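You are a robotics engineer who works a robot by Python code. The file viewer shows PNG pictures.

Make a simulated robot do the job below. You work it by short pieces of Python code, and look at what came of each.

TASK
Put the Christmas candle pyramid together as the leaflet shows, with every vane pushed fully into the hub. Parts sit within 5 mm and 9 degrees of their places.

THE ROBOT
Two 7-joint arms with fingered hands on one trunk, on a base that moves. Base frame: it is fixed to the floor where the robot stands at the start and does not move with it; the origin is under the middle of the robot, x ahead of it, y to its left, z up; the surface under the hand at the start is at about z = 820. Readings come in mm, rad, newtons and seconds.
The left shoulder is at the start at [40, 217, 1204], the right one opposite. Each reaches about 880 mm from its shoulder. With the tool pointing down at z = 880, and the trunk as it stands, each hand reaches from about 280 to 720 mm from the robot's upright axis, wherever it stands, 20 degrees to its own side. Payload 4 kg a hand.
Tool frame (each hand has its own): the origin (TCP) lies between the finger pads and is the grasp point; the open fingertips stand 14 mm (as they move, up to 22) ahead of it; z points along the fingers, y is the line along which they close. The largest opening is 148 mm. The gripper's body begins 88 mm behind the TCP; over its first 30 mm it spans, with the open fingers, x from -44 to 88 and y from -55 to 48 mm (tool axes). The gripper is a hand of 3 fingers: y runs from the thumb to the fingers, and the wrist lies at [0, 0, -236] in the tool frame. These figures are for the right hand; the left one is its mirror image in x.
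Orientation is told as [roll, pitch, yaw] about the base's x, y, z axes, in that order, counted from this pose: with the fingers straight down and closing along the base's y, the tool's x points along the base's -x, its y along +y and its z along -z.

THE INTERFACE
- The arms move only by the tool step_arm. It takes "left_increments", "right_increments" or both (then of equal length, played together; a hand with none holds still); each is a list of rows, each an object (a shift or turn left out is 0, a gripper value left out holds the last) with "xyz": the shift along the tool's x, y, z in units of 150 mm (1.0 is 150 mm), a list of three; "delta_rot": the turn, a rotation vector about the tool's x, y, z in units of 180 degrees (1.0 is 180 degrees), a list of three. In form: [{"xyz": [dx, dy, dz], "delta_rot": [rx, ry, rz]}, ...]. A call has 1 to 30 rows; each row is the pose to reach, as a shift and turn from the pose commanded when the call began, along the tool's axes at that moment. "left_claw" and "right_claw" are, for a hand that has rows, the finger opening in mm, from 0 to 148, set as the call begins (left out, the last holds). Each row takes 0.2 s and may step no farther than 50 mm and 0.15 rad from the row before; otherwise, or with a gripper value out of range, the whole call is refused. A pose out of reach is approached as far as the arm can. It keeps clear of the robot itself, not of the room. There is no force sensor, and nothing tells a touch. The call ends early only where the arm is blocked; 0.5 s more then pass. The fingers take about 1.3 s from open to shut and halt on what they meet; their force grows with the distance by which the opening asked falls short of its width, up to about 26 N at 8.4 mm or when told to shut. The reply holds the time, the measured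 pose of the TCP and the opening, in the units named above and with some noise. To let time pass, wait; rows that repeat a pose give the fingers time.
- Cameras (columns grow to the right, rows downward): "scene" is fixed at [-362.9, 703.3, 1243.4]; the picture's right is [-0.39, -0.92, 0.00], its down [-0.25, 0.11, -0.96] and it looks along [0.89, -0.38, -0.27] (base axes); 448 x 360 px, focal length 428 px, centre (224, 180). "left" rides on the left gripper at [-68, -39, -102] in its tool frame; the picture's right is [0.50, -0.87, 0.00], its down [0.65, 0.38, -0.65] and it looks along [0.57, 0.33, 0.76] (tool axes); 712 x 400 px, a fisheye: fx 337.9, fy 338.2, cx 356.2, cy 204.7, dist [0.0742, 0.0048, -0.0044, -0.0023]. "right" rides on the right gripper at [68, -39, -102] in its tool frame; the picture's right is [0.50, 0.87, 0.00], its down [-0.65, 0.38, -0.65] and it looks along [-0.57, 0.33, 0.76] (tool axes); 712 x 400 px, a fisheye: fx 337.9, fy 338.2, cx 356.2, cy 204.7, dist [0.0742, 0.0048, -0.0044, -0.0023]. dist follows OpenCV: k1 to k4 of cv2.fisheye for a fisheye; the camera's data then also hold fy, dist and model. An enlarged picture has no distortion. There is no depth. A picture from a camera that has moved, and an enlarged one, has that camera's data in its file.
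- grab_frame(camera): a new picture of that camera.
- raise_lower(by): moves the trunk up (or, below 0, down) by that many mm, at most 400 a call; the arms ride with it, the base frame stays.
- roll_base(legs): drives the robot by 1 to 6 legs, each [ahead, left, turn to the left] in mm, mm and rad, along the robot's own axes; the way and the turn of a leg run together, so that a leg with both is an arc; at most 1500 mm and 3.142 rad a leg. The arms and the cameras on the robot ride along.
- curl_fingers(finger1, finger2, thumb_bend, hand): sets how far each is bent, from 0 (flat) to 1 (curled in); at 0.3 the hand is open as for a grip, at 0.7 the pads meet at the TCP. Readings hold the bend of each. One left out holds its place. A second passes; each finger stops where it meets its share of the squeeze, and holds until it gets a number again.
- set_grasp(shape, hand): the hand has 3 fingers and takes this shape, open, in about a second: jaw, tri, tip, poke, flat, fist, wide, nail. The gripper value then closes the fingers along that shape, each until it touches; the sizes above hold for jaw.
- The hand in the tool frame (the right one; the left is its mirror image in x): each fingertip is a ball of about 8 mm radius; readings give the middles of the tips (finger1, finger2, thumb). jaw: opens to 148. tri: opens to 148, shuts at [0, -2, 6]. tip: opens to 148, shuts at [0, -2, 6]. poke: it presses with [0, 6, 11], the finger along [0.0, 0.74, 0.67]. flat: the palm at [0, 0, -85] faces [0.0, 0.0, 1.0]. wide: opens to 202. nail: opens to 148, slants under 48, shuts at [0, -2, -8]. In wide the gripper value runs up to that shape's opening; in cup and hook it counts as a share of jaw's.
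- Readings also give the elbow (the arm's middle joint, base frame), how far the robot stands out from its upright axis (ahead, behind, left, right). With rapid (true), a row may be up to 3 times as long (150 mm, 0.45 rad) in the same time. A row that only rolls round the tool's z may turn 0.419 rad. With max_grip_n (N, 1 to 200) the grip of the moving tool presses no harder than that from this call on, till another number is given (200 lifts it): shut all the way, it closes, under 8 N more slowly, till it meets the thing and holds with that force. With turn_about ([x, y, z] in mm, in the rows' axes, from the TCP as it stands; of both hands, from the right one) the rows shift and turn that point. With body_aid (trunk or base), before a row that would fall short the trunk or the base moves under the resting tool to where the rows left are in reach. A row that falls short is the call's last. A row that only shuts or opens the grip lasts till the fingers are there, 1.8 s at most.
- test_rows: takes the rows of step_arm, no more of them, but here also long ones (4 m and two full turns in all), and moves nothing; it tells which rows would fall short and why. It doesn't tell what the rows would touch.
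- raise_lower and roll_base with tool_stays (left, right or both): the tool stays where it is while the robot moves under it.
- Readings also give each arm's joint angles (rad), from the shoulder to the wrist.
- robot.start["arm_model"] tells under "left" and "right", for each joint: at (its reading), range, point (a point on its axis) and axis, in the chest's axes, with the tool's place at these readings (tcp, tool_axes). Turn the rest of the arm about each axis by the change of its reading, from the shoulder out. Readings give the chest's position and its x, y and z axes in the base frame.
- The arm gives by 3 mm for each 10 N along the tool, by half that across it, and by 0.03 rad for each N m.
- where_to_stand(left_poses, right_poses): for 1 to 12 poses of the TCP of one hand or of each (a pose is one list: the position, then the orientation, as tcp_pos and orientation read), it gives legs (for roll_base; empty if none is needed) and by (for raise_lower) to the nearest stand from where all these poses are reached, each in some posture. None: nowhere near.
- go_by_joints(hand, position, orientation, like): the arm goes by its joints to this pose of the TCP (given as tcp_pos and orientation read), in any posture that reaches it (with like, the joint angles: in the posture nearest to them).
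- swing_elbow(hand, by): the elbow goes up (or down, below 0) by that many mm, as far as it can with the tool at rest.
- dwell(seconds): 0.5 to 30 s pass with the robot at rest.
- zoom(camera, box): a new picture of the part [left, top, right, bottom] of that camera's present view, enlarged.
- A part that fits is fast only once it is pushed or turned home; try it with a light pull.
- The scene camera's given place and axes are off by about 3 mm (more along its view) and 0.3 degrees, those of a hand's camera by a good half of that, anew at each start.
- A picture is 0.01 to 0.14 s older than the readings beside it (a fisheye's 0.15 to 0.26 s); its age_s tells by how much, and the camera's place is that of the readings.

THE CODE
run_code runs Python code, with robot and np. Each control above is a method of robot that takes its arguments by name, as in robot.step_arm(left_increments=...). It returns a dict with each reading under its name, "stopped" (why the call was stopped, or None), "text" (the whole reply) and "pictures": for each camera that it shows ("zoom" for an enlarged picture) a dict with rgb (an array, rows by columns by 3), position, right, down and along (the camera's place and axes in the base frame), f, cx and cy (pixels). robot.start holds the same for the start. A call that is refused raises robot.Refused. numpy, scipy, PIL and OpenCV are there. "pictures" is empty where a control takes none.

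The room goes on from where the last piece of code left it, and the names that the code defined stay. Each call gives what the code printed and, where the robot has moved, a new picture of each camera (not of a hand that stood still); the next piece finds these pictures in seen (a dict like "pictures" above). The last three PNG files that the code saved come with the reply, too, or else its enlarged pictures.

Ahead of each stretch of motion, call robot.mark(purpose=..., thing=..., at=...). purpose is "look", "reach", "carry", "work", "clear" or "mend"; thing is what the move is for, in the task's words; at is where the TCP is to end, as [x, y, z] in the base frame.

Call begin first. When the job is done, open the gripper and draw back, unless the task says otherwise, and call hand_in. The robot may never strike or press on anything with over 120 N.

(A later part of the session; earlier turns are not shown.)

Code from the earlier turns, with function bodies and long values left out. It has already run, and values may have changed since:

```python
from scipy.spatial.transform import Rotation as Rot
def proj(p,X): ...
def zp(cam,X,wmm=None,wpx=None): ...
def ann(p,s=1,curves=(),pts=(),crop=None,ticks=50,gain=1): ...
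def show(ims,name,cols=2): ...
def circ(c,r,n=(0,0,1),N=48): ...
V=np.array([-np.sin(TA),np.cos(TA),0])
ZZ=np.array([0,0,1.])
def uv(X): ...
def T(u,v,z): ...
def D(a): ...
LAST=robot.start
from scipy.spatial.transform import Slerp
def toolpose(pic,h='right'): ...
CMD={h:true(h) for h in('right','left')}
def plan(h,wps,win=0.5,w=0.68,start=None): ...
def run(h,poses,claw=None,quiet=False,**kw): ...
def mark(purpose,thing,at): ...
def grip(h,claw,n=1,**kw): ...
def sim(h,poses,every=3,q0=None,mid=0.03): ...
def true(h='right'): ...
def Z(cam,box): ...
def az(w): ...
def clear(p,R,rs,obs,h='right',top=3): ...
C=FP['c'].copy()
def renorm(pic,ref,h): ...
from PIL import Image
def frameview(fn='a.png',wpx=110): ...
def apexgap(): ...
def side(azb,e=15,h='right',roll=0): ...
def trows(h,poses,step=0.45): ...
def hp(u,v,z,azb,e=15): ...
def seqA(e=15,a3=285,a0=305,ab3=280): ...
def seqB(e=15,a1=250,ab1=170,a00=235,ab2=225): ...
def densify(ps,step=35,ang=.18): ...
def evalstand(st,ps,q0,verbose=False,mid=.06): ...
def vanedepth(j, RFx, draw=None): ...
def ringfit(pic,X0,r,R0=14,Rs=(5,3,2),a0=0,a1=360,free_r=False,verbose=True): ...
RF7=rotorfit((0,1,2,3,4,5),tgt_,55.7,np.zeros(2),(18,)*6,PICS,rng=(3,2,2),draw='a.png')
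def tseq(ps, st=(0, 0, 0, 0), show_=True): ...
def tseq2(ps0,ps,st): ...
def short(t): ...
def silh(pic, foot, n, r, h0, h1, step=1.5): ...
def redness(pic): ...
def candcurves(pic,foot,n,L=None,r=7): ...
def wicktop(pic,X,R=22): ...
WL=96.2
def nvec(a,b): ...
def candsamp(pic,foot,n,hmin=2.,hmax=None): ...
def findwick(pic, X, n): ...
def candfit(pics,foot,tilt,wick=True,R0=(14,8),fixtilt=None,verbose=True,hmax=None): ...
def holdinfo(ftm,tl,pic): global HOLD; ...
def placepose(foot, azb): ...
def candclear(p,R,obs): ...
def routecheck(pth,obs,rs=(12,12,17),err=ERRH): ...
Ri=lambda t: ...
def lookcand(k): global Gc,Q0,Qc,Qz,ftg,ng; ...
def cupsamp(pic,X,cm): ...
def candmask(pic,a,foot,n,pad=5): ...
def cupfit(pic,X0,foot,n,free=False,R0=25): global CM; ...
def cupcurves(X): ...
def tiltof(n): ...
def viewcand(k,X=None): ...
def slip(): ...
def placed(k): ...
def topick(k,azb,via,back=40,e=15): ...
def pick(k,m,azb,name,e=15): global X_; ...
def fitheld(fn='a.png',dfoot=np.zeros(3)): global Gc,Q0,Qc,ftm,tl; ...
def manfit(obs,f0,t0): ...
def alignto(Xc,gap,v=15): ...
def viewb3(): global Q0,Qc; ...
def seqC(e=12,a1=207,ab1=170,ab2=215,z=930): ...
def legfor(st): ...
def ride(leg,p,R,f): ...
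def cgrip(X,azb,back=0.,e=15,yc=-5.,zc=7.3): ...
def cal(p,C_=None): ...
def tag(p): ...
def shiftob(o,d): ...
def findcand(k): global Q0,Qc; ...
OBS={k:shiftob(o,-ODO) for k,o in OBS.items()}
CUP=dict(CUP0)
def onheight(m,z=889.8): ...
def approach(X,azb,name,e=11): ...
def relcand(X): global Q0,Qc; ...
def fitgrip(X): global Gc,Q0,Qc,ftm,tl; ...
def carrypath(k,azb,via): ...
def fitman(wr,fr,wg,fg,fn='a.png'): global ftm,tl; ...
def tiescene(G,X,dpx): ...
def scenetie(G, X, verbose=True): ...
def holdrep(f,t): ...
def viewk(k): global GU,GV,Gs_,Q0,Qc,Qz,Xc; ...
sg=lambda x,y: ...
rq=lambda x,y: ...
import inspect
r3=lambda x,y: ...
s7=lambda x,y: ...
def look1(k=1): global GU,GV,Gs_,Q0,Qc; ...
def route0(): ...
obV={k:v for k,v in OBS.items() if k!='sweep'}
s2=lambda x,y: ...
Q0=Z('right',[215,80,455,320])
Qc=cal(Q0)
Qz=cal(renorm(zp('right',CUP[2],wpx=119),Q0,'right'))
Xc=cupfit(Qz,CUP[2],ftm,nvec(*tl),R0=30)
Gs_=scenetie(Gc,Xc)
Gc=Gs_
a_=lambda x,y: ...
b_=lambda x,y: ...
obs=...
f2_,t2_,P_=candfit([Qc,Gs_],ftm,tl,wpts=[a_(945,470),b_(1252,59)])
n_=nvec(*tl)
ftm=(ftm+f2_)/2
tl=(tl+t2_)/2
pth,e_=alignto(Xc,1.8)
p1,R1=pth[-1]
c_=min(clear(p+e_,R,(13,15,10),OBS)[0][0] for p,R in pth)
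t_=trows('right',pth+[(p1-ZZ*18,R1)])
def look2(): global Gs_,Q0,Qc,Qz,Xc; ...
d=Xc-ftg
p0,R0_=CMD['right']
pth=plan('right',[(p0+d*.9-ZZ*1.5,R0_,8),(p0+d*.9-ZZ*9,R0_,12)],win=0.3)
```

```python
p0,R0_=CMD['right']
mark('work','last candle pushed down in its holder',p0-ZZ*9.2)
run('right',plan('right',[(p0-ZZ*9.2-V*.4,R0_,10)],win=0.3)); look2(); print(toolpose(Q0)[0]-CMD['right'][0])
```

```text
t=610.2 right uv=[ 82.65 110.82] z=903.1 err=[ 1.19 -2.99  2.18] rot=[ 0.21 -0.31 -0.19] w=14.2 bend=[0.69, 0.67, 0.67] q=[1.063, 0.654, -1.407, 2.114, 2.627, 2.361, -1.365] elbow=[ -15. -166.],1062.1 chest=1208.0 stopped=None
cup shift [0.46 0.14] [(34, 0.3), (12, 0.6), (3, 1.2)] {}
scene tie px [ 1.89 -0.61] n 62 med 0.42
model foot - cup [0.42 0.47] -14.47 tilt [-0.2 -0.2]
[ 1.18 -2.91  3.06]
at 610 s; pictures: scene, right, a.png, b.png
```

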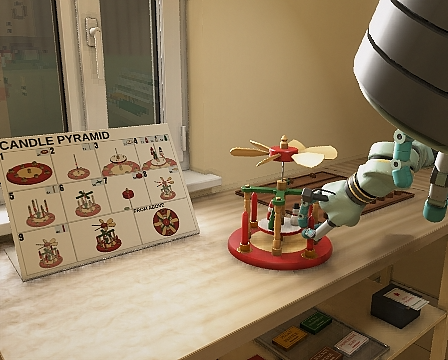

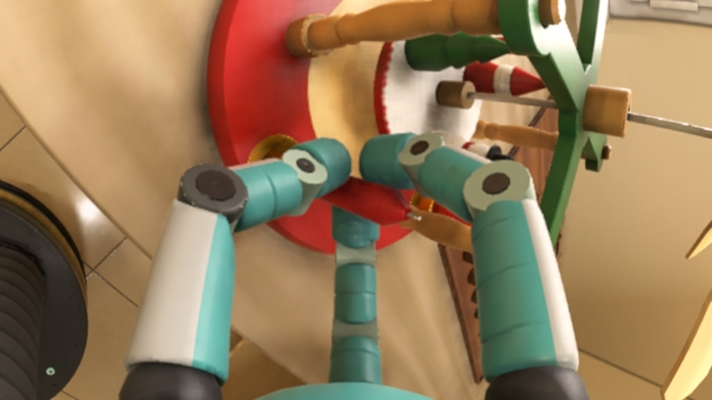

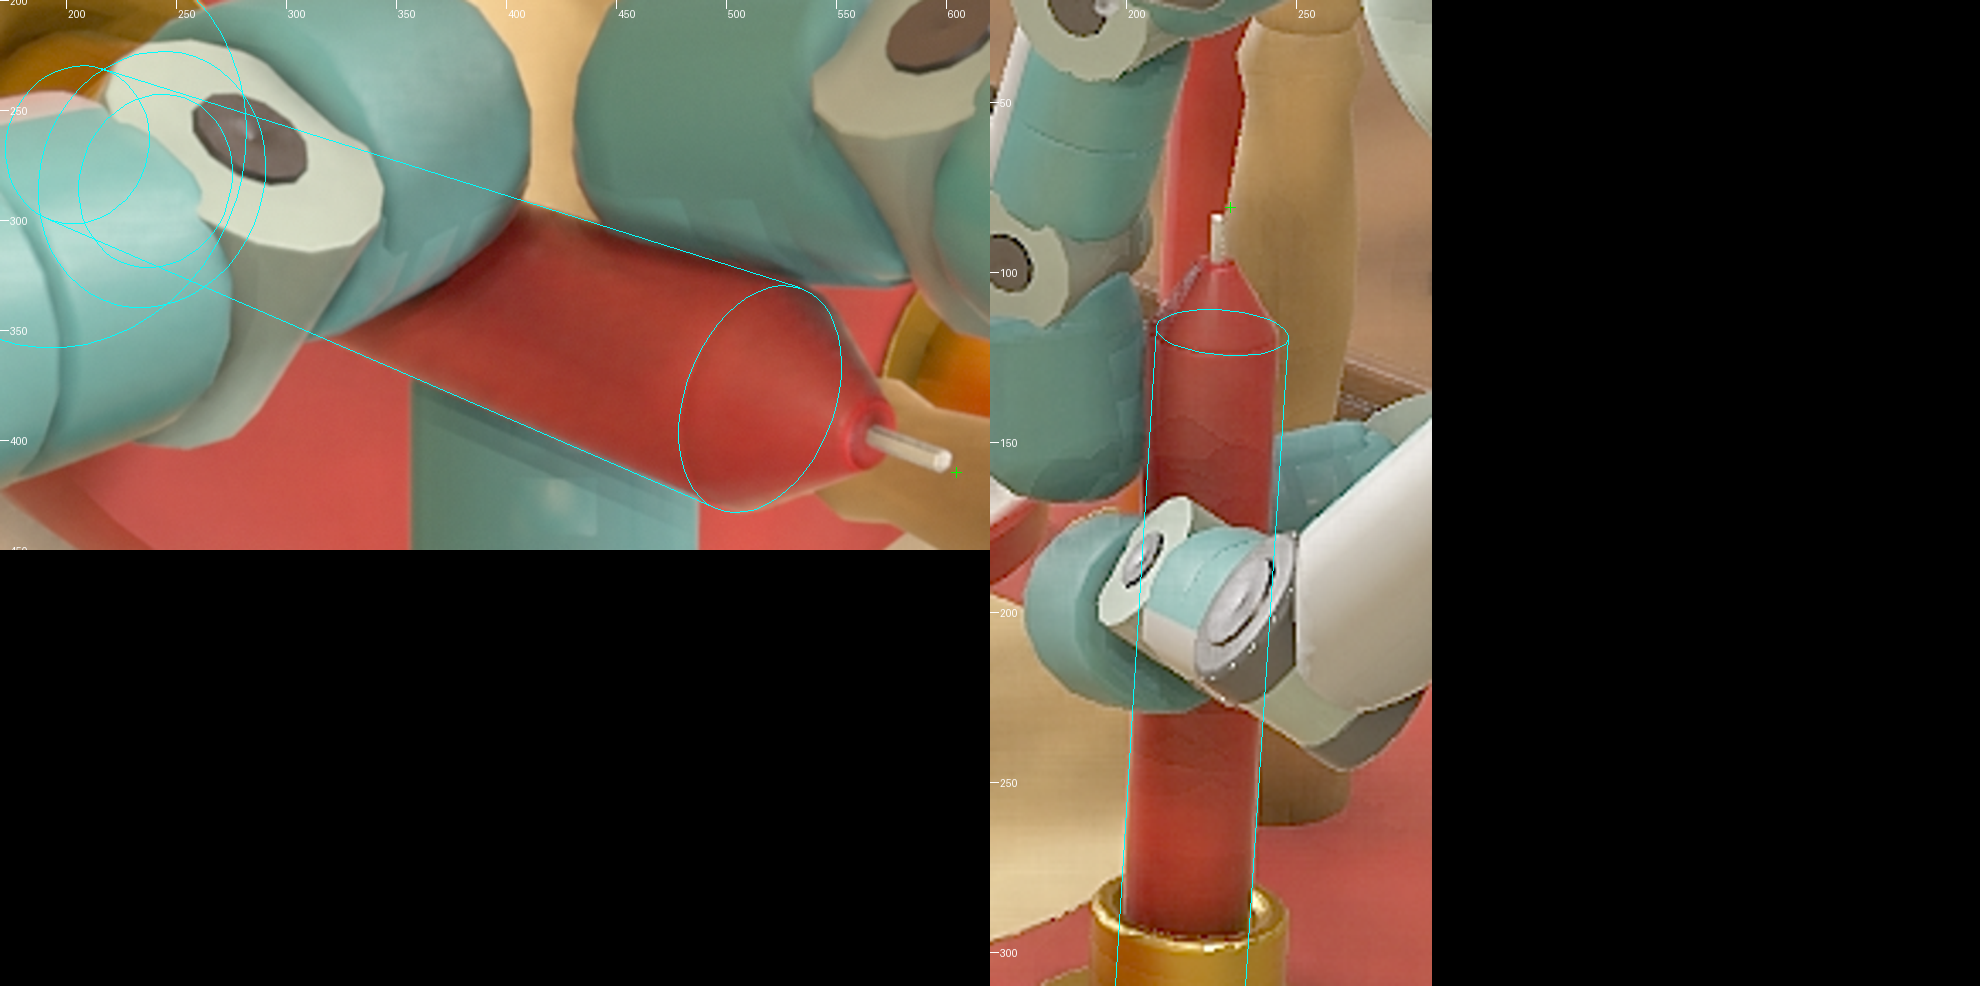

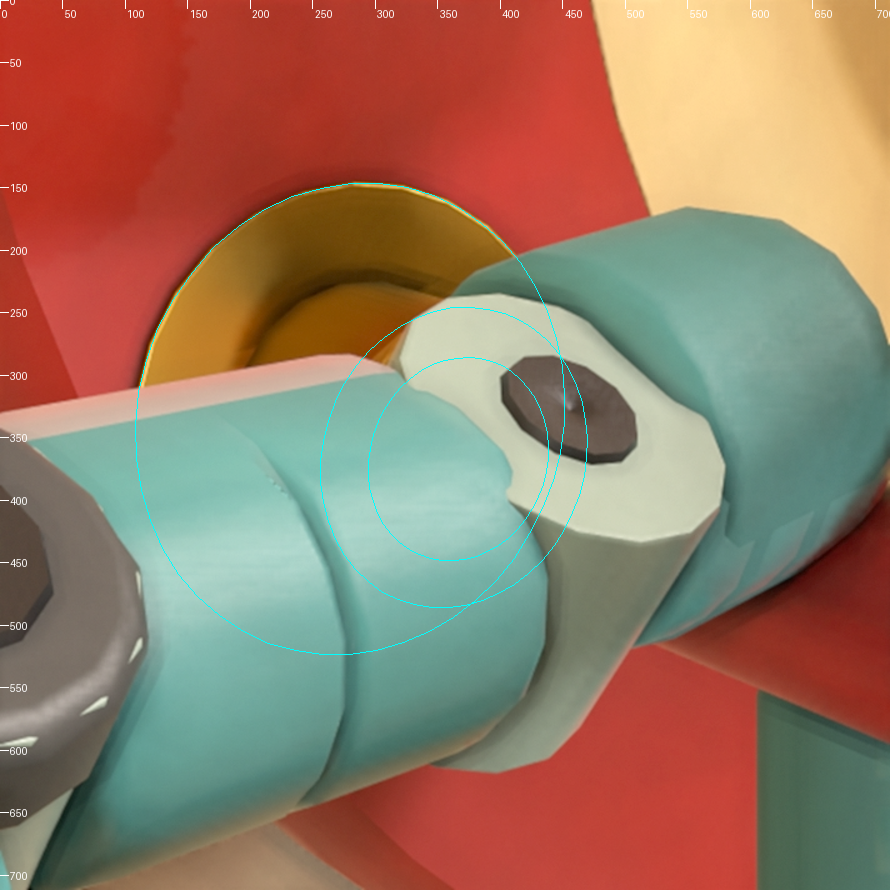

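```python
def wickz(G,X,px):
    # height on the vertical through X at which the pixel's row is met
    zs=np.linspace(900,960,601); a=proj(G,np.c_[np.tile(X[:2],(601,1)),zs]); i=np.argmin(np.linalg.norm(a-px,axis=1)); return round(zs[i]-X[2],1), (px-a[i]).round(1)
print('b2',wickz(Gs_,Xc,np.array(b_(1217,214))), 'expected',WL-14.5)
G1=scenetie(cal(zp('scene',CUP[1]+ZZ*42,wpx=78)),CUP[1]); G0=cal(zp('scene',CUP[0]+ZZ*42,wpx=78))
show([ann(G1,3,candcurves(G1,CUP[1]-ZZ*14.5,ZZ),pts=[CUP[1]+ZZ*(WL-14.5)],crop=(150,20,300,330),gain=1.4),ann(Gs_,3,candcurves(Gs_,Xc-ZZ*14.5,ZZ),pts=[Xc+ZZ*(WL-14.5)],crop=(150,20,300,330),gain=1.4),ann(G0,3,candcurves(G0,CUP[0]-ZZ*14.5,ZZ),pts=[CUP[0]+ZZ*(WL-14.5)],crop=(150,20,300,330),gain=1.4)],'a.png',cols=3)
OBS['pc2']=('cyl',Xc[:2],7.2,838.,921.); OBS['pc2t']=('cyl',Xc[:2],3.,921.,935.5); obV={k:v for k,v in OBS.items() if k!='sweep'}
pt,Rt=toolpose(Q0); e_=pt-CMD['right'][0]; azb=az(-Rt[:,2]); print(azb,e_)
for claw in (52,60,70,80):
    r_=8+claw/2; print('claw',claw,clear(pt,Rt,r_,OBS,top=3))
    best=[]
    for da in (-30,-20,-10,0,10,20,30):
        for el in (0,10,20,30,40,50,60):
            d=np.cos(np.radians(el))*D(azb+da)+np.sin(np.radians(el))*ZZ
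            w={}
            for s in (5,10,15,20,25,30,35,40,50,60):
                for c_,k,l in clear(pt+d*s,Rt,r_,OBS,top=4):
                    if k not in w or c_<w[k][0]: w[k]=(c_,k,l,s)
            ws=sorted(w.values()); best.append((ws[0][0],da,el,ws[:3]))
    for b in sorted(best,reverse=True)[:3]: print('  ',b)
```

```text
b2 (np.float64(80.8), array([-4.2, -0.3])) expected 81.7
scene tie px [-0.26 -0.24] n 74 med 0.5
182.00239853901357 [ 1.18 -2.91  3.06]
claw 52 [(10.3, 'pc2', 'f2t'), (12.5, 'pc2t', 'f1d'), (16.9, 'sweep', 'body')]
   (9.1, -20, 40, [(9.1, 'pc2t', 'f1t', 25), (9.8, 'pc2', 'f2t', 5), (9.8, 'sweep', 'f1m', 50)])
   (8.4, -30, 40, [(8.4, 'pc2', 'f2t', 10), (9.4, 'sweep', 'f1m', 50), (11.1, 'pc2t', 'f1d', 10)])
   (8.4, -30, 30, [(8.4, 'pc2', 'f2t', 10), (10.2, 'pc2t', 'f1d', 15), (18.0, 'sweep', 'f1m', 50)])
claw 60 [(14.1, 'pc2', 'f2t'), (15.1, 'pc2t', 'f1d'), (16.9, 'sweep', 'body')]
   (12.1, -30, 30, [(12.1, 'pc2', 'f2t', 15), (12.8, 'pc2t', 'f1d', 15), (16.6, 'sweep', 'f1m', 50)])
   (11.8, -30, 20, [(11.8, 'pc2t', 'f1d', 15), (12.1, 'pc2', 'f2t', 10), (19.0, 'sweep', 'body', 5)])
   (11.1, -30, 10, [(11.1, 'pc2t', 'f1d', 15), (11.8, 'pc2', 'f1t', 20), (19.7, 'sweep', 'body', 5)])
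claw 70 [(16.9, 'sweep', 'body'), (18.5, 'pc2t', 'f1d'), (18.9, 'pc2', 'f2t')]
   (15.1, -30, 20, [(15.1, 'pc2t', 'f1d', 15), (16.8, 'pc2', 'f2t', 15), (19.0, 'sweep', 'body', 5)])
   (14.8, -30, 30, [(14.8, 'sweep', 'f1m', 50), (16.4, 'pc2t', 'f1d', 15), (16.7, 'pc2', 'f2t', 15)])
   (14.0, -30, 10, [(14.0, 'pc2t', 'f1d', 20), (15.8, 'pc2', 'f1t', 20), (19.7, 'sweep', 'body', 5)])
claw 80 [(16.9, 'sweep', 'body'), (19.7, 'xarm130', 'f1d'), (22.1, 'pc2t', 'f1d')]
   (18.7, -30, 20, [(18.7, 'pc2t', 'f1d', 15), (19.0, 'sweep', 'body', 5), (20.9, 'xarm130', 'f1d', 5)])
   (17.1, -30, 10, [(17.1, 'pc2t', 'f1d', 20), (19.7, 'sweep', 'body', 5), (20.0, 'pc2', 'f1t', 25)])
   (15.8, -30, 0, [(15.8, 'pc2t', 'f1d', 20), (17.6, 'pc2', 'f1t', 25), (20.3, 'sweep', 'body', 5)])
at 610 s; pictures: a.png
```

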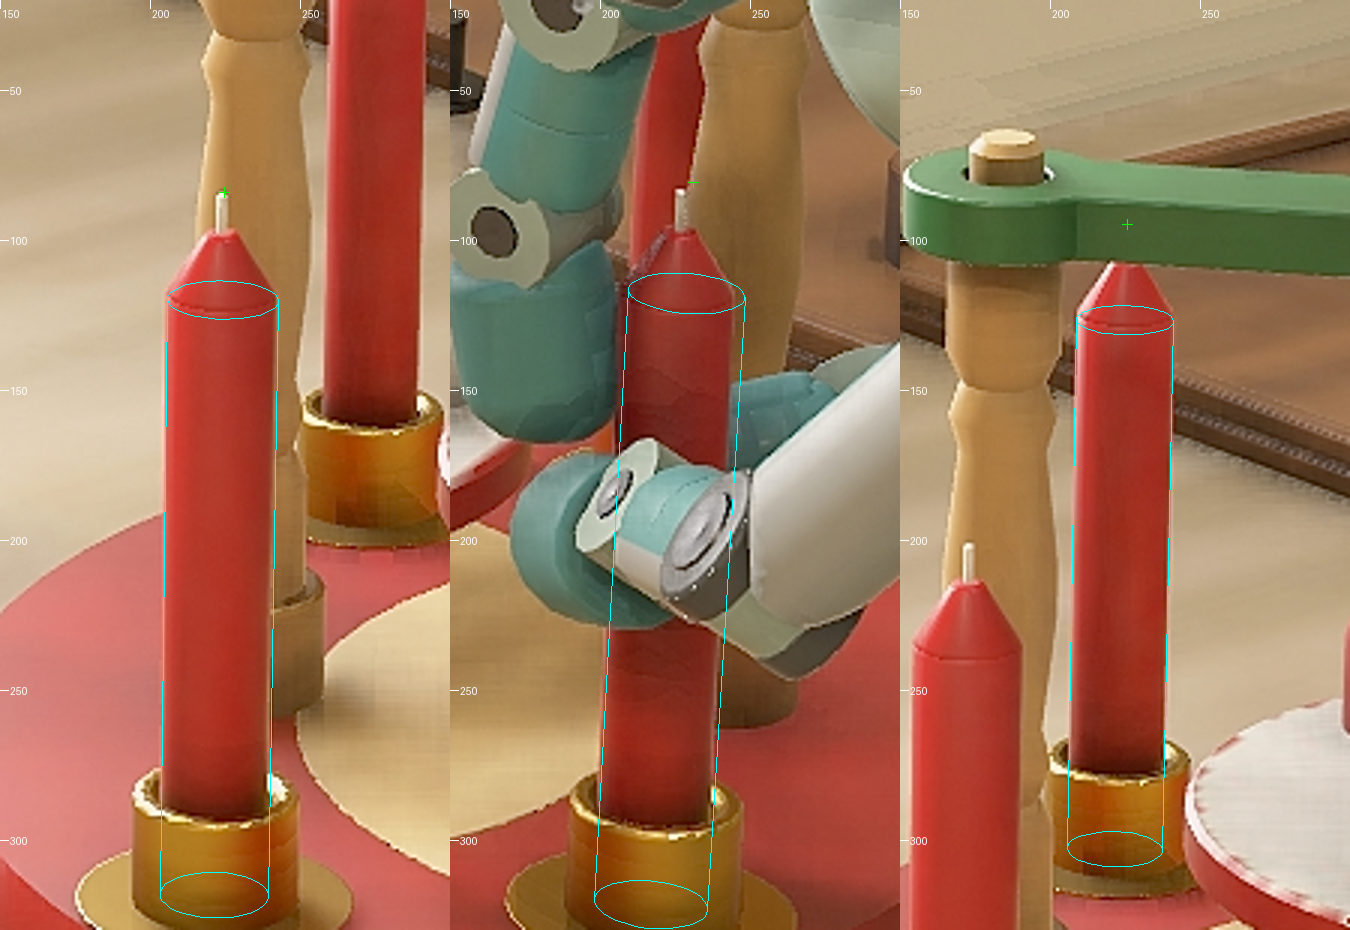

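```python
p0,R0_=CMD['right']; dW=np.cos(np.radians(22))*D(azb-30)+np.sin(np.radians(22))*ZZ
Rend=side(195,22)@np.eye(3); pend=T(-45,75,985)
pth=plan('right',[(p0+dW*3,R0_,12),(p0+dW*50,R0_,80),(pend,Rend,110,.6)],win=0.5)
routecheck(pth,OBS,rs=(45,45,45),err=np.array([1,-3,1.5])); t_=trows('right',pth); print(t_); sim('right',pth,every=4)
c_=min(clear(p+np.array([1,-3,1.5]),R,45,OBS)[0][0] for p,R in pth)
if c_>10 and 'every row' in t_:
    mark('clear','last candle',pend)
    grip('right',74)
    if LAST['right_width']>64: run('right',pth)
```

```text
13 rows; hand [(16.1, 'pc2t', 'f1d', 3), (17.6, 'sweep', 'body', 0), (18.8, 'pc2', 'f2t', 2), (22.4, 'xarm130', 'f1d', 0)] candle (999,)
right hand would fall short: row 10, 11, 12, 13 (row 10: joint 4, 6 at its end (1 is at the shoulder); short by 20.0 mm and 0.105 rad; the last pose is in reach with the trunk moved by 100.0 mm; with body_aid the robot looks for a place from which the rows are
0 [ 82. 114.] 901.0 [ 1.04  0.64 -1.38  2.09  2.63  2.34 -1.38] e 0.0 elb [ -18. -163.] 1057.0 wr [-85. 108.] 1067.0
4 [ 49. 130.] 916.0 [ 1.11  0.58 -1.45  2.16  2.53  2.55 -1.42] e 0.0 elb [ -12. -135.] 1068.0 wr [-118.  123.] 1082.0
8 [ -6. 102.] 956.0 [ 1.44  0.54 -2.01  2.48  2.2   2.83 -0.89] e 13.1 elb [  12. -108.] 1154.0 wr [-197.   64.] 1083.0
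12 [-45.  75.] 985.0 [ 1.85 -0.11 -2.54  2.48  2.52  2.83  0.44] e 180.0 elb [-74.  99.] 1285.0 wr [-256.   93.] 1073.0
at 610 s; pictures: scene
```

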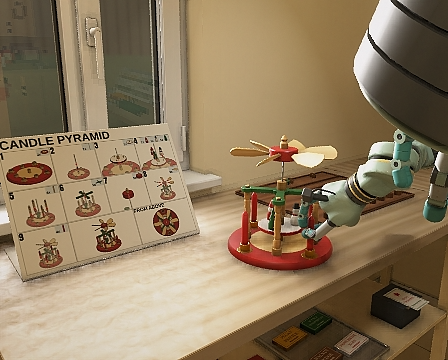

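```python
opts=[]
for (u_,v_,z_,a2,e2,ro) in [(-25,20,965,205,28,0),(-25,20,965,205,28,1),(-10,-20,990,212,25,1),(-10,-20,990,212,25,.5),(-20,-10,1000,210,20,.5)]:
    Rs_=side(a2,e2); rl=np.arctan2((R0_.T@ZZ)[1],(R0_.T@ZZ)[0]); Rend=Rs_@Rot.from_euler('z',-rl*ro).as_matrix(); pend=T(u_,v_,z_)
    pth=plan('right',[(p0+dW*3,R0_,12),(p0+dW*50,R0_,80),(T(8,105,935),Slerp([0,1],Rot.from_matrix([R0_,Rend]))(.35).as_matrix(),120,.6),(pend,Rend,130,.6)],win=0.5)
    print((u_,v_,z_,a2,e2,ro),(Rend.T@ZZ).round(2)); routecheck(pth,OBS,rs=(45,45,45),err=np.array([1,-3,1.5])); print('  ',trows('right',pth)[:150]); opts.append(pth)
    cam=pend+Rend@[68,-39,-102]; Rc_=Rend@np.array([[.5,.87,0],[-.65,.38,-.65],[-.57,.33,.76]]).T
    for P_ in (np.r_[C[:2],1045],np.r_[C[:2],840]):
        x=Rc_.T@(P_-cam); th=np.arctan2(np.hypot(*x[:2]),x[2]); print('    px',(np.array([356,205])+338*th*(1+.074*th*th)*x[:2]/np.hypot(*x[:2])).round())
```

```text
(-25, 20, 965, 205, 28, 0) [ 0.88  0.   -0.47]
13 rows; hand [(16.1, 'pc2t', 'f1d', 3), (17.6, 'sweep', 'body', 0), (18.8, 'pc2', 'f2t', 2), (22.4, 'xarm130', 'f1d', 0)] candle (999,)
   right hand would fall short: row 9, 10, 11, 12, 13 (row 9: joint 4 at its end (1 is at the shoulder); short by 12.0 mm and 0.052 rad; the last pose is
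    px [ 510. -122.]
    px [367.  50.]
(-25, 20, 965, 205, 28, 1) [ 0.69  0.55 -0.47]
13 rows; hand [(16.1, 'pc2t', 'f1d', 3), (17.6, 'sweep', 'body', 0), (18.8, 'pc2', 'f2t', 2), (22.4, 'xarm130', 'f1d', 0)] candle (999,)
   right hand would fall short: row 9, 10, 11, 12, 13 (row 9: joint 4 at its end (1 is at the shoulder); short by 10.0 mm and 0.035 rad; the last pose is
    px [570.  21.]
    px [355.  53.]
(-10, -20, 990, 212, 25, 1) [ 0.71  0.56 -0.42]
14 rows; hand [(16.3, 'pc2t', 'f1d', 3), (17.6, 'sweep', 'body', 0), (18.8, 'pc2', 'f2t', 2), (22.4, 'xarm130', 'f1d', 0)] candle (999,)
   right hand would fall short: row 9, 10, 11, 12, 13, 14 (row 9: joint 4 at its end (1 is at the shoulder); short by 23.0 mm and 0.07 rad; the last pose
    px [522.   5.]
    px [321.  49.]
(-10, -20, 990, 212, 25, 0.5) [ 0.86  0.3  -0.42]
14 rows; hand [(16.3, 'pc2t', 'f1d', 3), (17.6, 'sweep', 'body', 0), (18.8, 'pc2', 'f2t', 2), (22.4, 'xarm130', 'f1d', 0)] candle (999,)
   right hand would fall short: row 9, 10, 11, 12, 13, 14 (row 9: joint 4 at its end (1 is at the shoulder); short by 24.0 mm and 0.07 rad; the last pose
    px [502. -51.]
    px [328.  59.]
(-20, -10, 1000, 210, 20, 0.5) [ 0.89  0.31 -0.34]
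14 rows; hand [(16.2, 'pc2t', 'f1d', 3), (17.6, 'sweep', 'body', 0), (18.8, 'pc2', 'f2t', 2), (22.4, 'xarm130', 'f1d', 0)] candle (999,)
   right hand would fall short: row 9, 10, 11, 12, 13, 14 (row 9: joint 4 at its end (1 is at the shoulder); short by 23.0 mm and 0.07 rad; no clear post
    px [474. -29.]
    px [312.  80.]
at 610 s; pictures: scene
```

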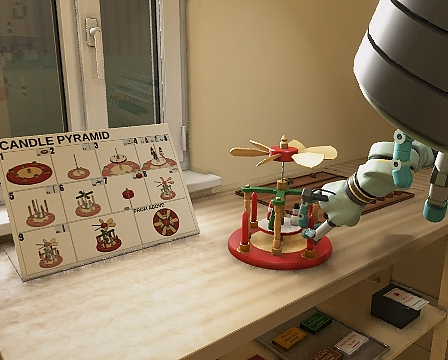

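```python
opts=[]
for (u_,v_,z_,a2,e2,ro) in [(0,200,960,175,30,1),(-10,210,975,170,28,1),(-10,210,985,165,30,1),(-20,230,985,165,25,1),(-10,210,975,180,22,.7)]:
    Rs_=side(a2,e2); rl=np.arctan2((R0_.T@ZZ)[1],(R0_.T@ZZ)[0]); Rend=Rs_@Rot.from_euler('z',-rl*ro).as_matrix(); pend=T(u_,v_,z_)
    pth=plan('right',[(p0+dW*3,R0_,12),(p0+dW*50,R0_,80),(pend,Rend,120,.6)],win=0.5)
    print((u_,v_,z_,a2,e2,ro),(Rend.T@ZZ).round(2),clear(pend,Rend,45,OBS,top=2)); routecheck(pth,OBS,rs=(45,45,45),err=np.array([1,-3,1.5])); print('  ',trows('right',pth)[:150]); opts.append(pth)
    cam=pend+Rend@[68,-39,-102]; Rc_=Rend@np.array([[.5,.87,0],[-.65,.38,-.65],[-.57,.33,.76]]).T
    for P_ in (np.r_[C[:2],1045],np.r_[C[:2],840]):
        x=Rc_.T@(P_-cam); th=np.arctan2(np.hypot(*x[:2]),x[2]); print('    px',(np.array([356,205])+338*th*(1+.074*th*th)*x[:2]/np.hypot(*x[:2])).round())
```

```text
(0, 200, 960, 175, 30, 1) [ 0.68  0.54 -0.5 ] [(59.5, 'sweep', 'f1t'), (89.8, 'pc2', 'f2t')]
11 rows; hand [(16.1, 'pc2t', 'f1d', 3), (17.6, 'sweep', 'body', 0), (18.9, 'pc2', 'f2t', 2), (22.4, 'xarm130', 'f1d', 0)] candle (999,)
   every row is in reach
    px [590. 116.]
    px [378. 121.]
(-10, 210, 975, 170, 28, 1) [ 0.69  0.55 -0.47] [(68.9, 'sweep', 'f1t'), (99.0, 'V2', 'f1t')]
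12 rows; hand [(16.1, 'pc2t', 'f1d', 3), (17.6, 'sweep', 'body', 0), (18.9, 'pc2', 'f2t', 2), (22.4, 'xarm130', 'f1d', 0)] candle (999,)
   every row is in reach
    px [563.  95.]
    px [364. 109.]
(-10, 210, 985, 165, 30, 1) [ 0.68  0.54 -0.5 ] [(65.8, 'sweep', 'f1t'), (94.5, 'V2', 'f1t')]
12 rows; hand [(16.1, 'pc2t', 'f1d', 3), (17.6, 'sweep', 'body', 0), (18.9, 'pc2', 'f2t', 2), (22.4, 'xarm130', 'f1d', 0)] candle (999,)
   right hand would fall short: row 11, 12 (row 11: the arm would meet the other arm; short by 7.0 mm and 0.017 rad; the last pose is in reach with the t
    px [559.  74.]
    px [360.  90.]
(-20, 230, 985, 165, 25, 1) [ 0.71  0.56 -0.42] [(88.6, 'sweep', 'f1t'), (115.8, 'V1', 'f1t')]
13 rows; hand [(16.1, 'pc2t', 'f1d', 3), (17.6, 'sweep', 'body', 0), (18.9, 'pc2', 'f2t', 2), (22.4, 'xarm130', 'f1d', 0)] candle (999,)
   right hand would fall short: row 11, 12, 13 (row 11: the arm would meet the other arm; short by 11.0 mm and 0.035 rad; the last pose is in reach with 
    px [539.  82.]
    px [352. 104.]
(-10, 210, 975, 180, 22, 0.7) [ 0.83  0.42 -0.37] [(69.9, 'sweep', 'f1t'), (97.5, 'V2', 'f1t')]
12 rows; hand [(16.1, 'pc2t', 'f1d', 3), (17.6, 'sweep', 'body', 0), (18.9, 'pc2', 'f2t', 2), (22.4, 'xarm130', 'f1d', 0)] candle (999,)
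   every row is in reach
    px [560. 101.]
    px [371. 150.]
at 610 s; pictures: scene
```

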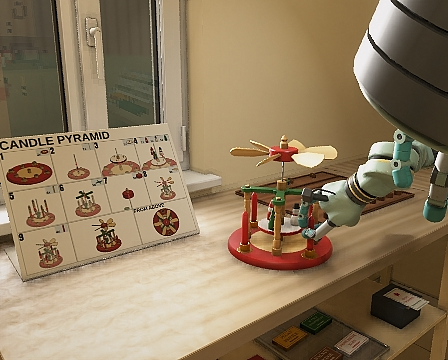

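```python
done=False
for (u_,v_,z_,a2,e2,ro) in [(-15,185,970,183,22,.7),(-12,198,972,182,22,.7),(-10,210,975,180,22,.7)]:
    Rend=side(a2,e2)@Rot.from_euler('z',-rl*ro).as_matrix(); pend=T(u_,v_,z_)
    pth=plan('right',[(p0+dW*3,R0_,12),(p0+dW*50,R0_,80),(pend,Rend,120,.6)],win=0.5); t_=trows('right',pth); print(t_[:120])
    c_=min(clear(p+np.array([1,-3,1.5]),R,45,OBS)[0][0] for p,R in pth)
    if c_>10 and 'every row' in t_:
        mark('clear','last candle',pend)
        grip('right',74)
        if LAST['right_width']>64: run('right',pth)
        break
G=zp('scene',np.r_[C[:2],950.],wpx=175); show([ann(G,3,gain=1.2)],'b.png')
```

```text
every row is in reach
t=611.8 right uv=[ 83.05 110.4 ] z=902.6 err=[ 1.68 -3.29  1.73] rot=[ 0.22 -0.31 -0.19] w=73.4 bend=[0.5, 0.5, 0.5] q=[1.061, 0.656, -1.407, 2.114, 2.627, 2.358, -1.365] elbow=[ -16. -170.],1063.9 chest=1208.0 stopped=None
t=615.3 right uv=[-14.26 182.34] z=970.8 err=[ 1.37 -2.4   0.76] rot=[ 0.01 -0.14 -0.26] w=73.4 bend=[0.5, 0.5, 0.5] q=[1.691, 0.026, -2.272, 2.21, 2.597, 2.892, -0.597] elbow=[-41.  65.],1229.1 chest=1206.8 stopped=None
at 615 s; pictures: scene, right, b.png
```

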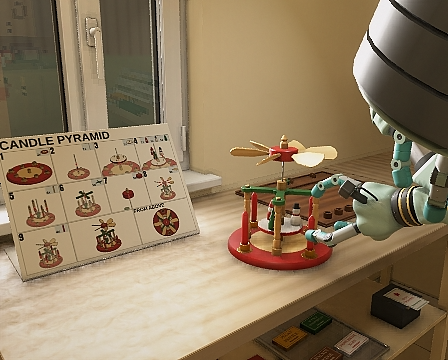

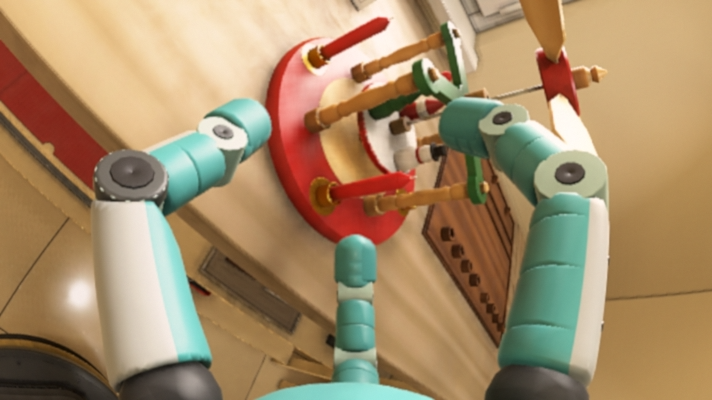

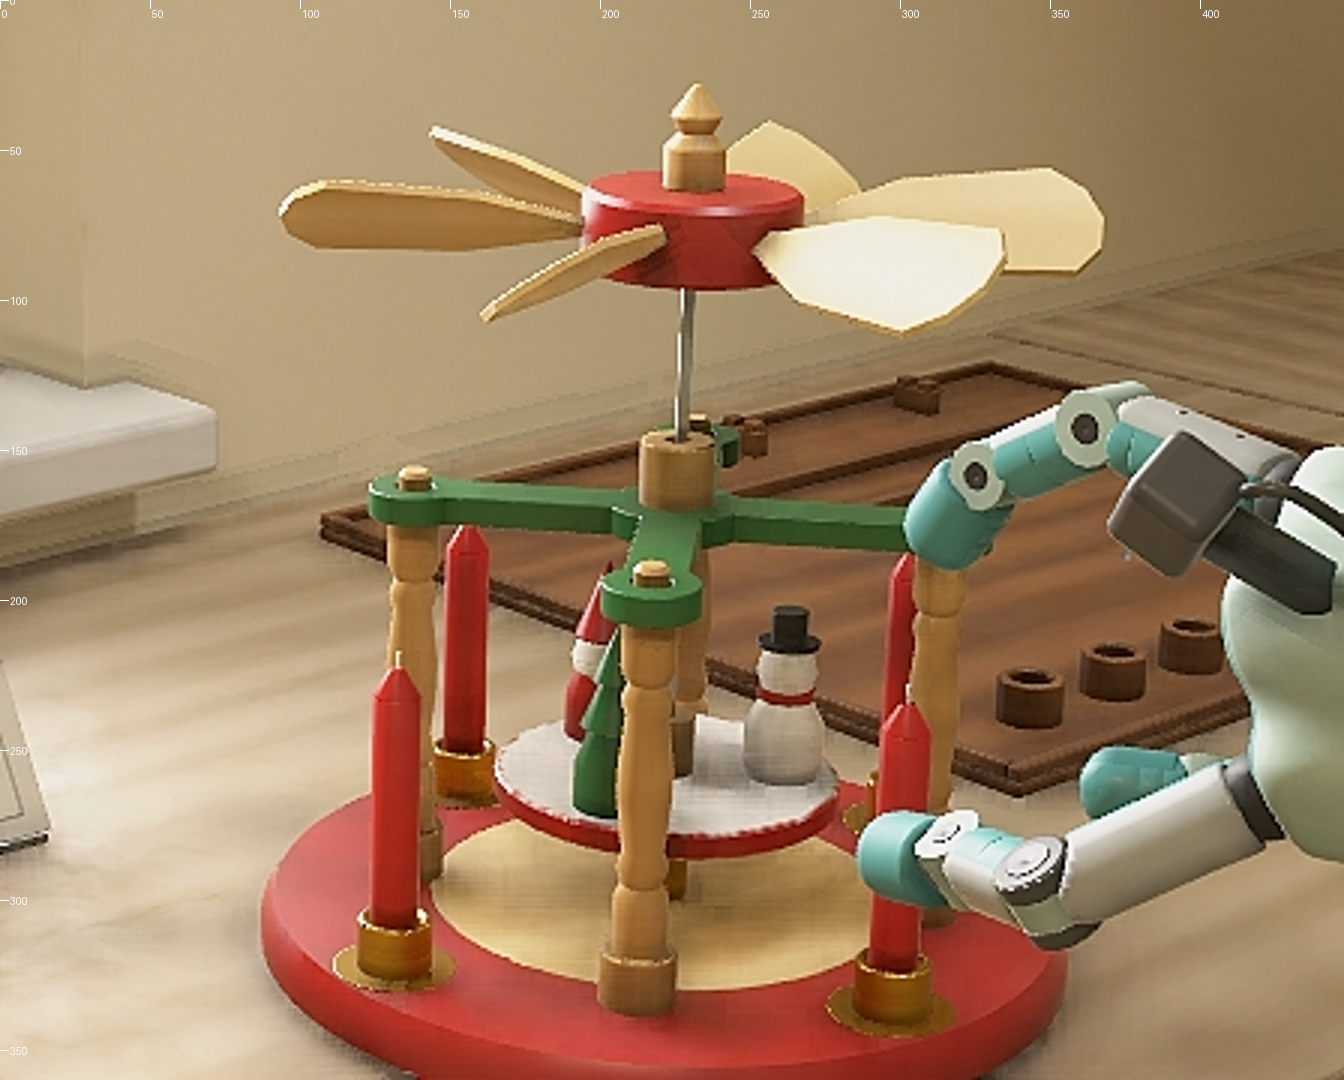

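```python
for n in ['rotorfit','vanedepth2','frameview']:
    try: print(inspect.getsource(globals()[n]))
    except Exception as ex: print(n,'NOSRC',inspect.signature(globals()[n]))
L_=Z('scene',[0,120,205,285]); show([ann(L_,3.5,gain=1.2)],'a.png')
r=robot.grab_frame(camera='left'); Image.fromarray(r['pictures']['left']['rgb']).save('c.png')
```

```text
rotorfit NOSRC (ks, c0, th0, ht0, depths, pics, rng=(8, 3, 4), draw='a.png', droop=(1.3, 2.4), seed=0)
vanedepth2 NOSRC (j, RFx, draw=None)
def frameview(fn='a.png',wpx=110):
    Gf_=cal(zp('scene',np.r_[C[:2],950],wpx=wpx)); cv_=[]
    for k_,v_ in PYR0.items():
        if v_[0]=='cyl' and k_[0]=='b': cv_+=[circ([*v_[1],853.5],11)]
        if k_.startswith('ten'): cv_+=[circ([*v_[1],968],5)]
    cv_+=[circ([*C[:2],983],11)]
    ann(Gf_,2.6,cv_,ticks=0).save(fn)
at 615 s; pictures: a.png, c.png
```

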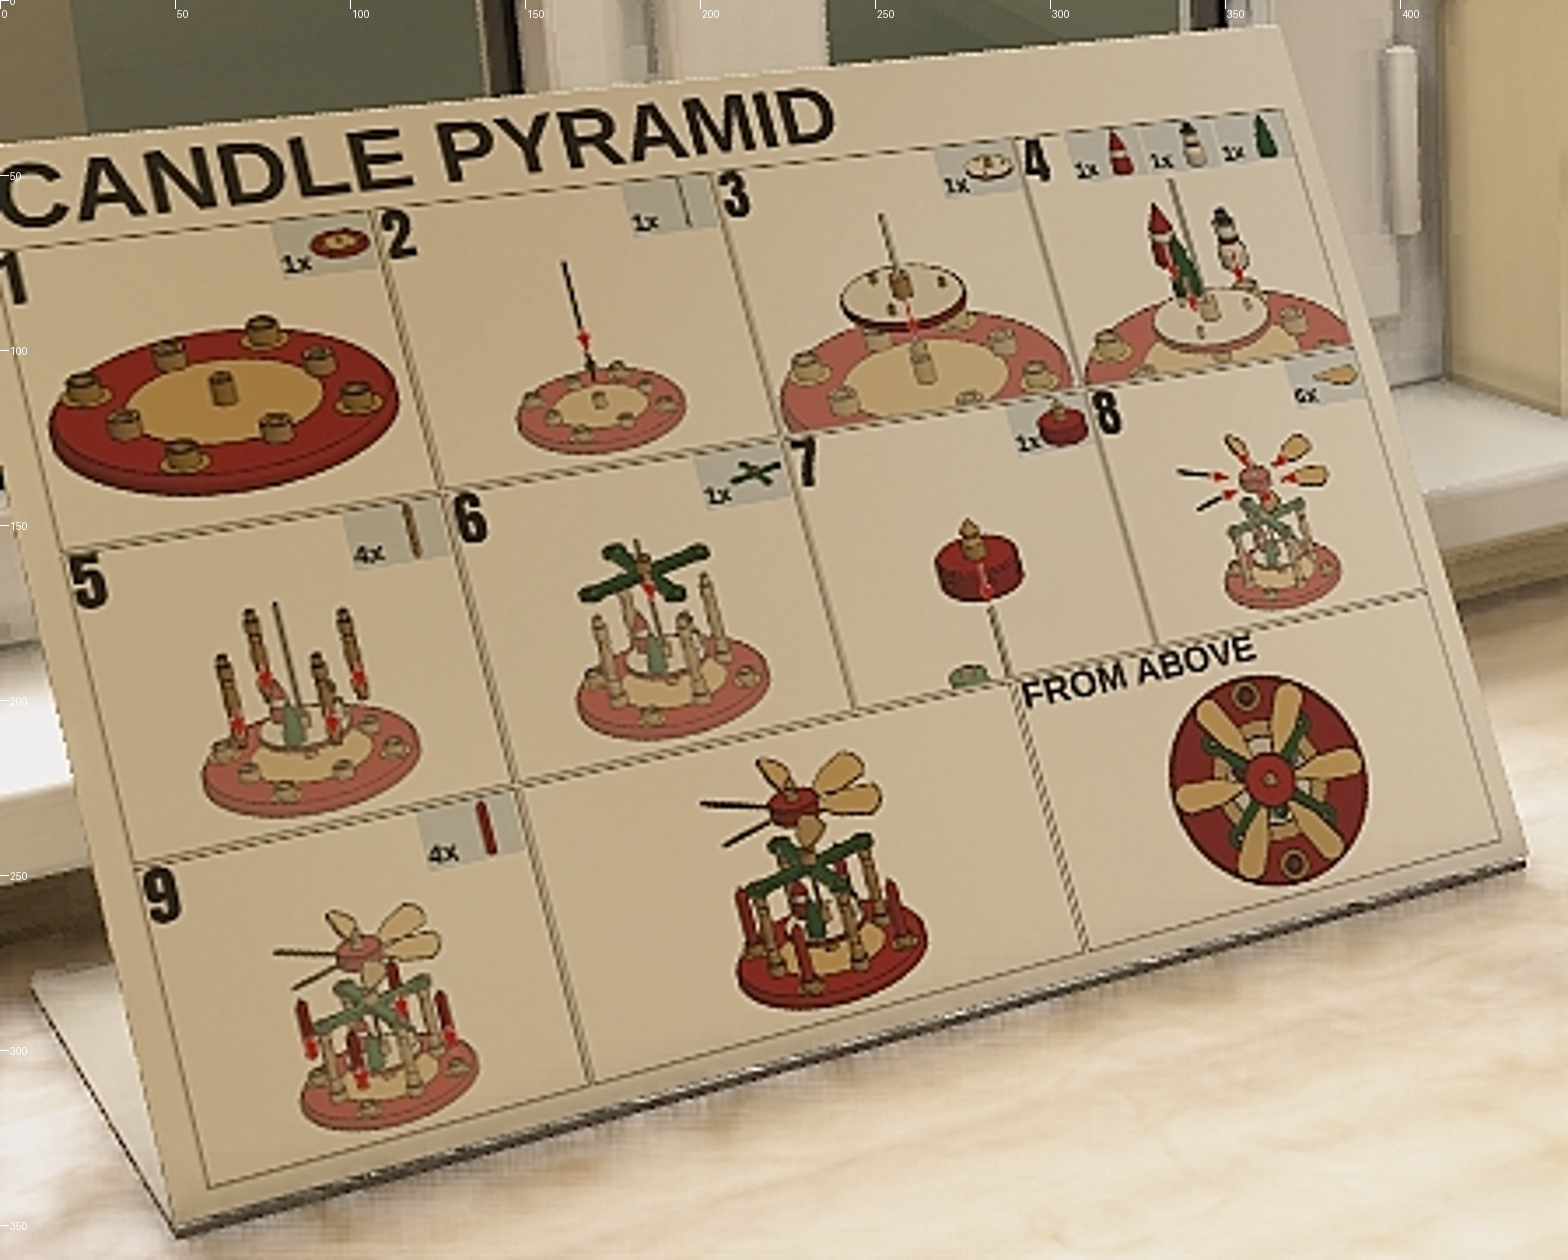

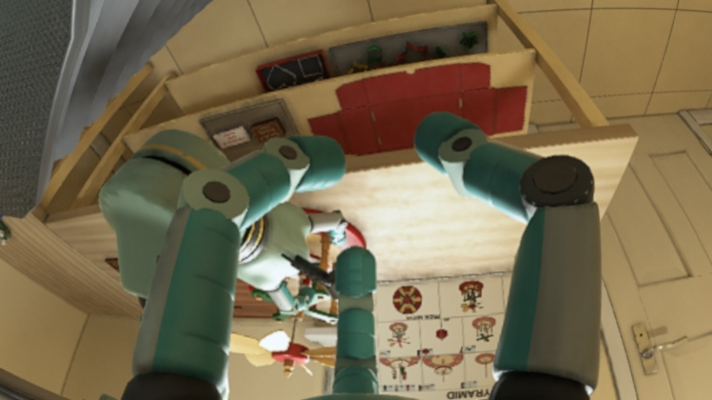

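```python
true('right')
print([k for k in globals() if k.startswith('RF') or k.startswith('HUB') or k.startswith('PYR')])
print(OBS['hub'],OBS['knob'],OBS['shaft'],OBS['xboss'])
Gh=cal(zp('scene',np.r_[C[:2],1020.],wpx=75)); Qh=cal(zp('right',np.r_[C[:2],1020.],wpx=170))
def axcv(): 
    return [np.array([[*C[:2],z] for z in np.linspace(960,1085,20)]),circ([*C[:2],983],11),circ([*C[:2],OBS['hub'][3]],OBS['hub'][2]),circ([*C[:2],OBS['hub'][4]],OBS['hub'][2])]
show([ann(Gh,2,axcv(),gain=1.2),ann(Qh,1.25,axcv(),gain=1.2)],'a.png'); frameview('b.png',wpx=125)
```

```text
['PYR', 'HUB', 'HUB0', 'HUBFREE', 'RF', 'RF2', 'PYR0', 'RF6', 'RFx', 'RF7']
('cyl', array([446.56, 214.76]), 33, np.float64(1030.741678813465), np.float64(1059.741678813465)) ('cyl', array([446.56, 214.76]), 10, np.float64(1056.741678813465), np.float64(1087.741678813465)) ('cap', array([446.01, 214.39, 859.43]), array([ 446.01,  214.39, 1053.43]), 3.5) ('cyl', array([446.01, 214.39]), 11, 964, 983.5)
at 615 s; pictures: a.png, b.png
```

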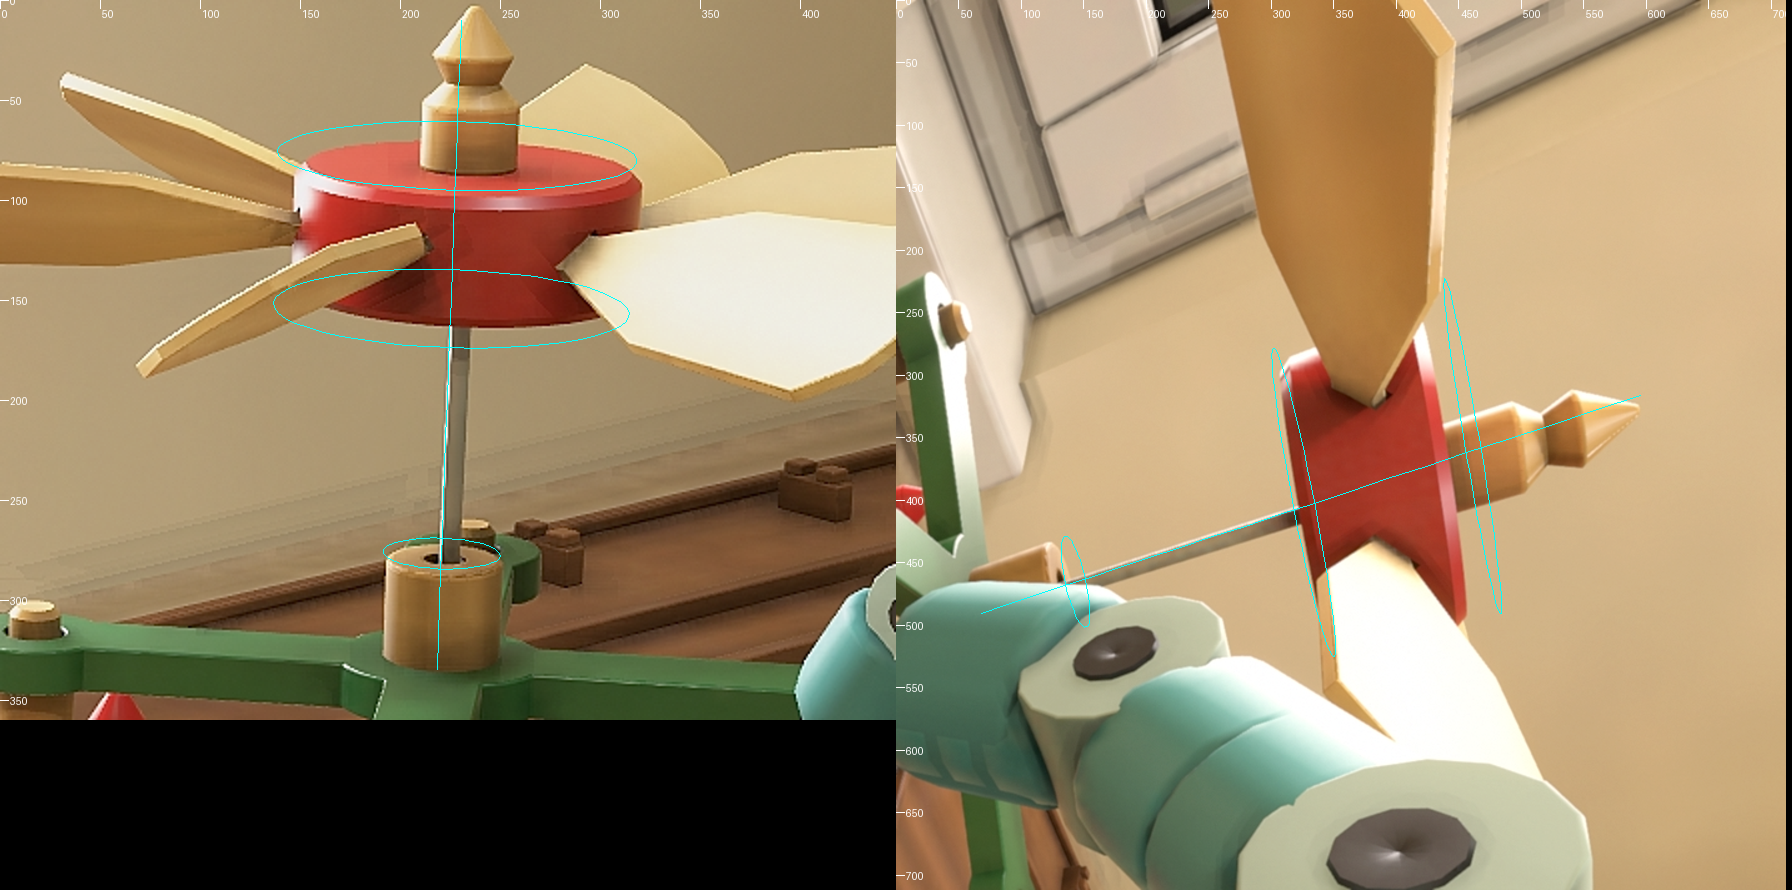

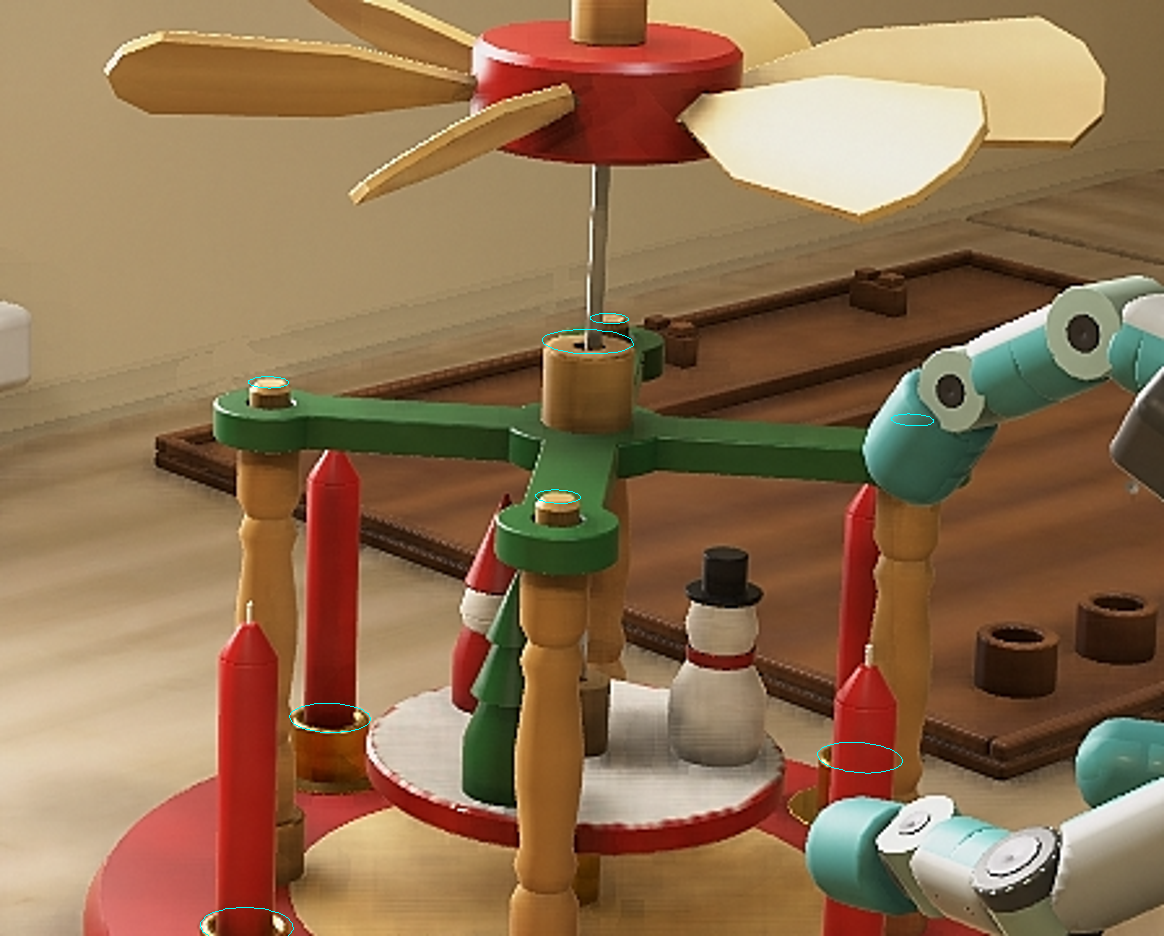

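```python
import linecache
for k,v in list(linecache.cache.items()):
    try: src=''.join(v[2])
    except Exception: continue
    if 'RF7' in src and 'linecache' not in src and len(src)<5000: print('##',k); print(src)
print(RF7 if not isinstance(RF7,dict) else {k:(v if np.size(v)<10 else '..') for k,v in RF7.items()}); print(LAST['left_width'],LAST['left_bend'])
```

```text
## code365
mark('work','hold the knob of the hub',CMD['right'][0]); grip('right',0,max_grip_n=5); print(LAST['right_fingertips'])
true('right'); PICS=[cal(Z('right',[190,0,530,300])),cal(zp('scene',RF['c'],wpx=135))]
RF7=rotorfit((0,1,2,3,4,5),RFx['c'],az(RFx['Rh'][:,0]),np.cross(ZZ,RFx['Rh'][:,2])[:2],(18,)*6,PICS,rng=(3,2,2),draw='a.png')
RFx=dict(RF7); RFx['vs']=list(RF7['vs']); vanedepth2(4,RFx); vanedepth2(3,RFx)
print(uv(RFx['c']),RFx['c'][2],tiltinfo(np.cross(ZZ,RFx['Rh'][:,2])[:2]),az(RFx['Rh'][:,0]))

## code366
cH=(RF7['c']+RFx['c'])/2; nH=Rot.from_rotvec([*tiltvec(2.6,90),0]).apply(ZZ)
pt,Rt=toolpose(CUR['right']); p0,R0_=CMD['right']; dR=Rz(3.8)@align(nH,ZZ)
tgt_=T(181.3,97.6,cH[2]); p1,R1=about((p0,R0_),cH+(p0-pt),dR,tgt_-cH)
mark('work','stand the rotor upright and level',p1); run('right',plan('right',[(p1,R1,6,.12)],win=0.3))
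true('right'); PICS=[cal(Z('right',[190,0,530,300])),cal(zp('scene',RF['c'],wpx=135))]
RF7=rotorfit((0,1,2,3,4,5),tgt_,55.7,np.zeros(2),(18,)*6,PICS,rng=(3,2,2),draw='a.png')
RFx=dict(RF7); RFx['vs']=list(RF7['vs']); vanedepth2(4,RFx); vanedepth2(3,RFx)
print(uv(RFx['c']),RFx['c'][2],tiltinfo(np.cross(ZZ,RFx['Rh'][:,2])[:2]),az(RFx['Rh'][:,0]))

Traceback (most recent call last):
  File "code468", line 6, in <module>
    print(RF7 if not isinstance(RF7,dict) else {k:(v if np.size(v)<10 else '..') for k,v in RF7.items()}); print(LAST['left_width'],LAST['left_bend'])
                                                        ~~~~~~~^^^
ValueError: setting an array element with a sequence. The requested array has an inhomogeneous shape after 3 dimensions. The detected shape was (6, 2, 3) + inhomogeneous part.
at 615 s; pictures: none, as the robot has not moved
```

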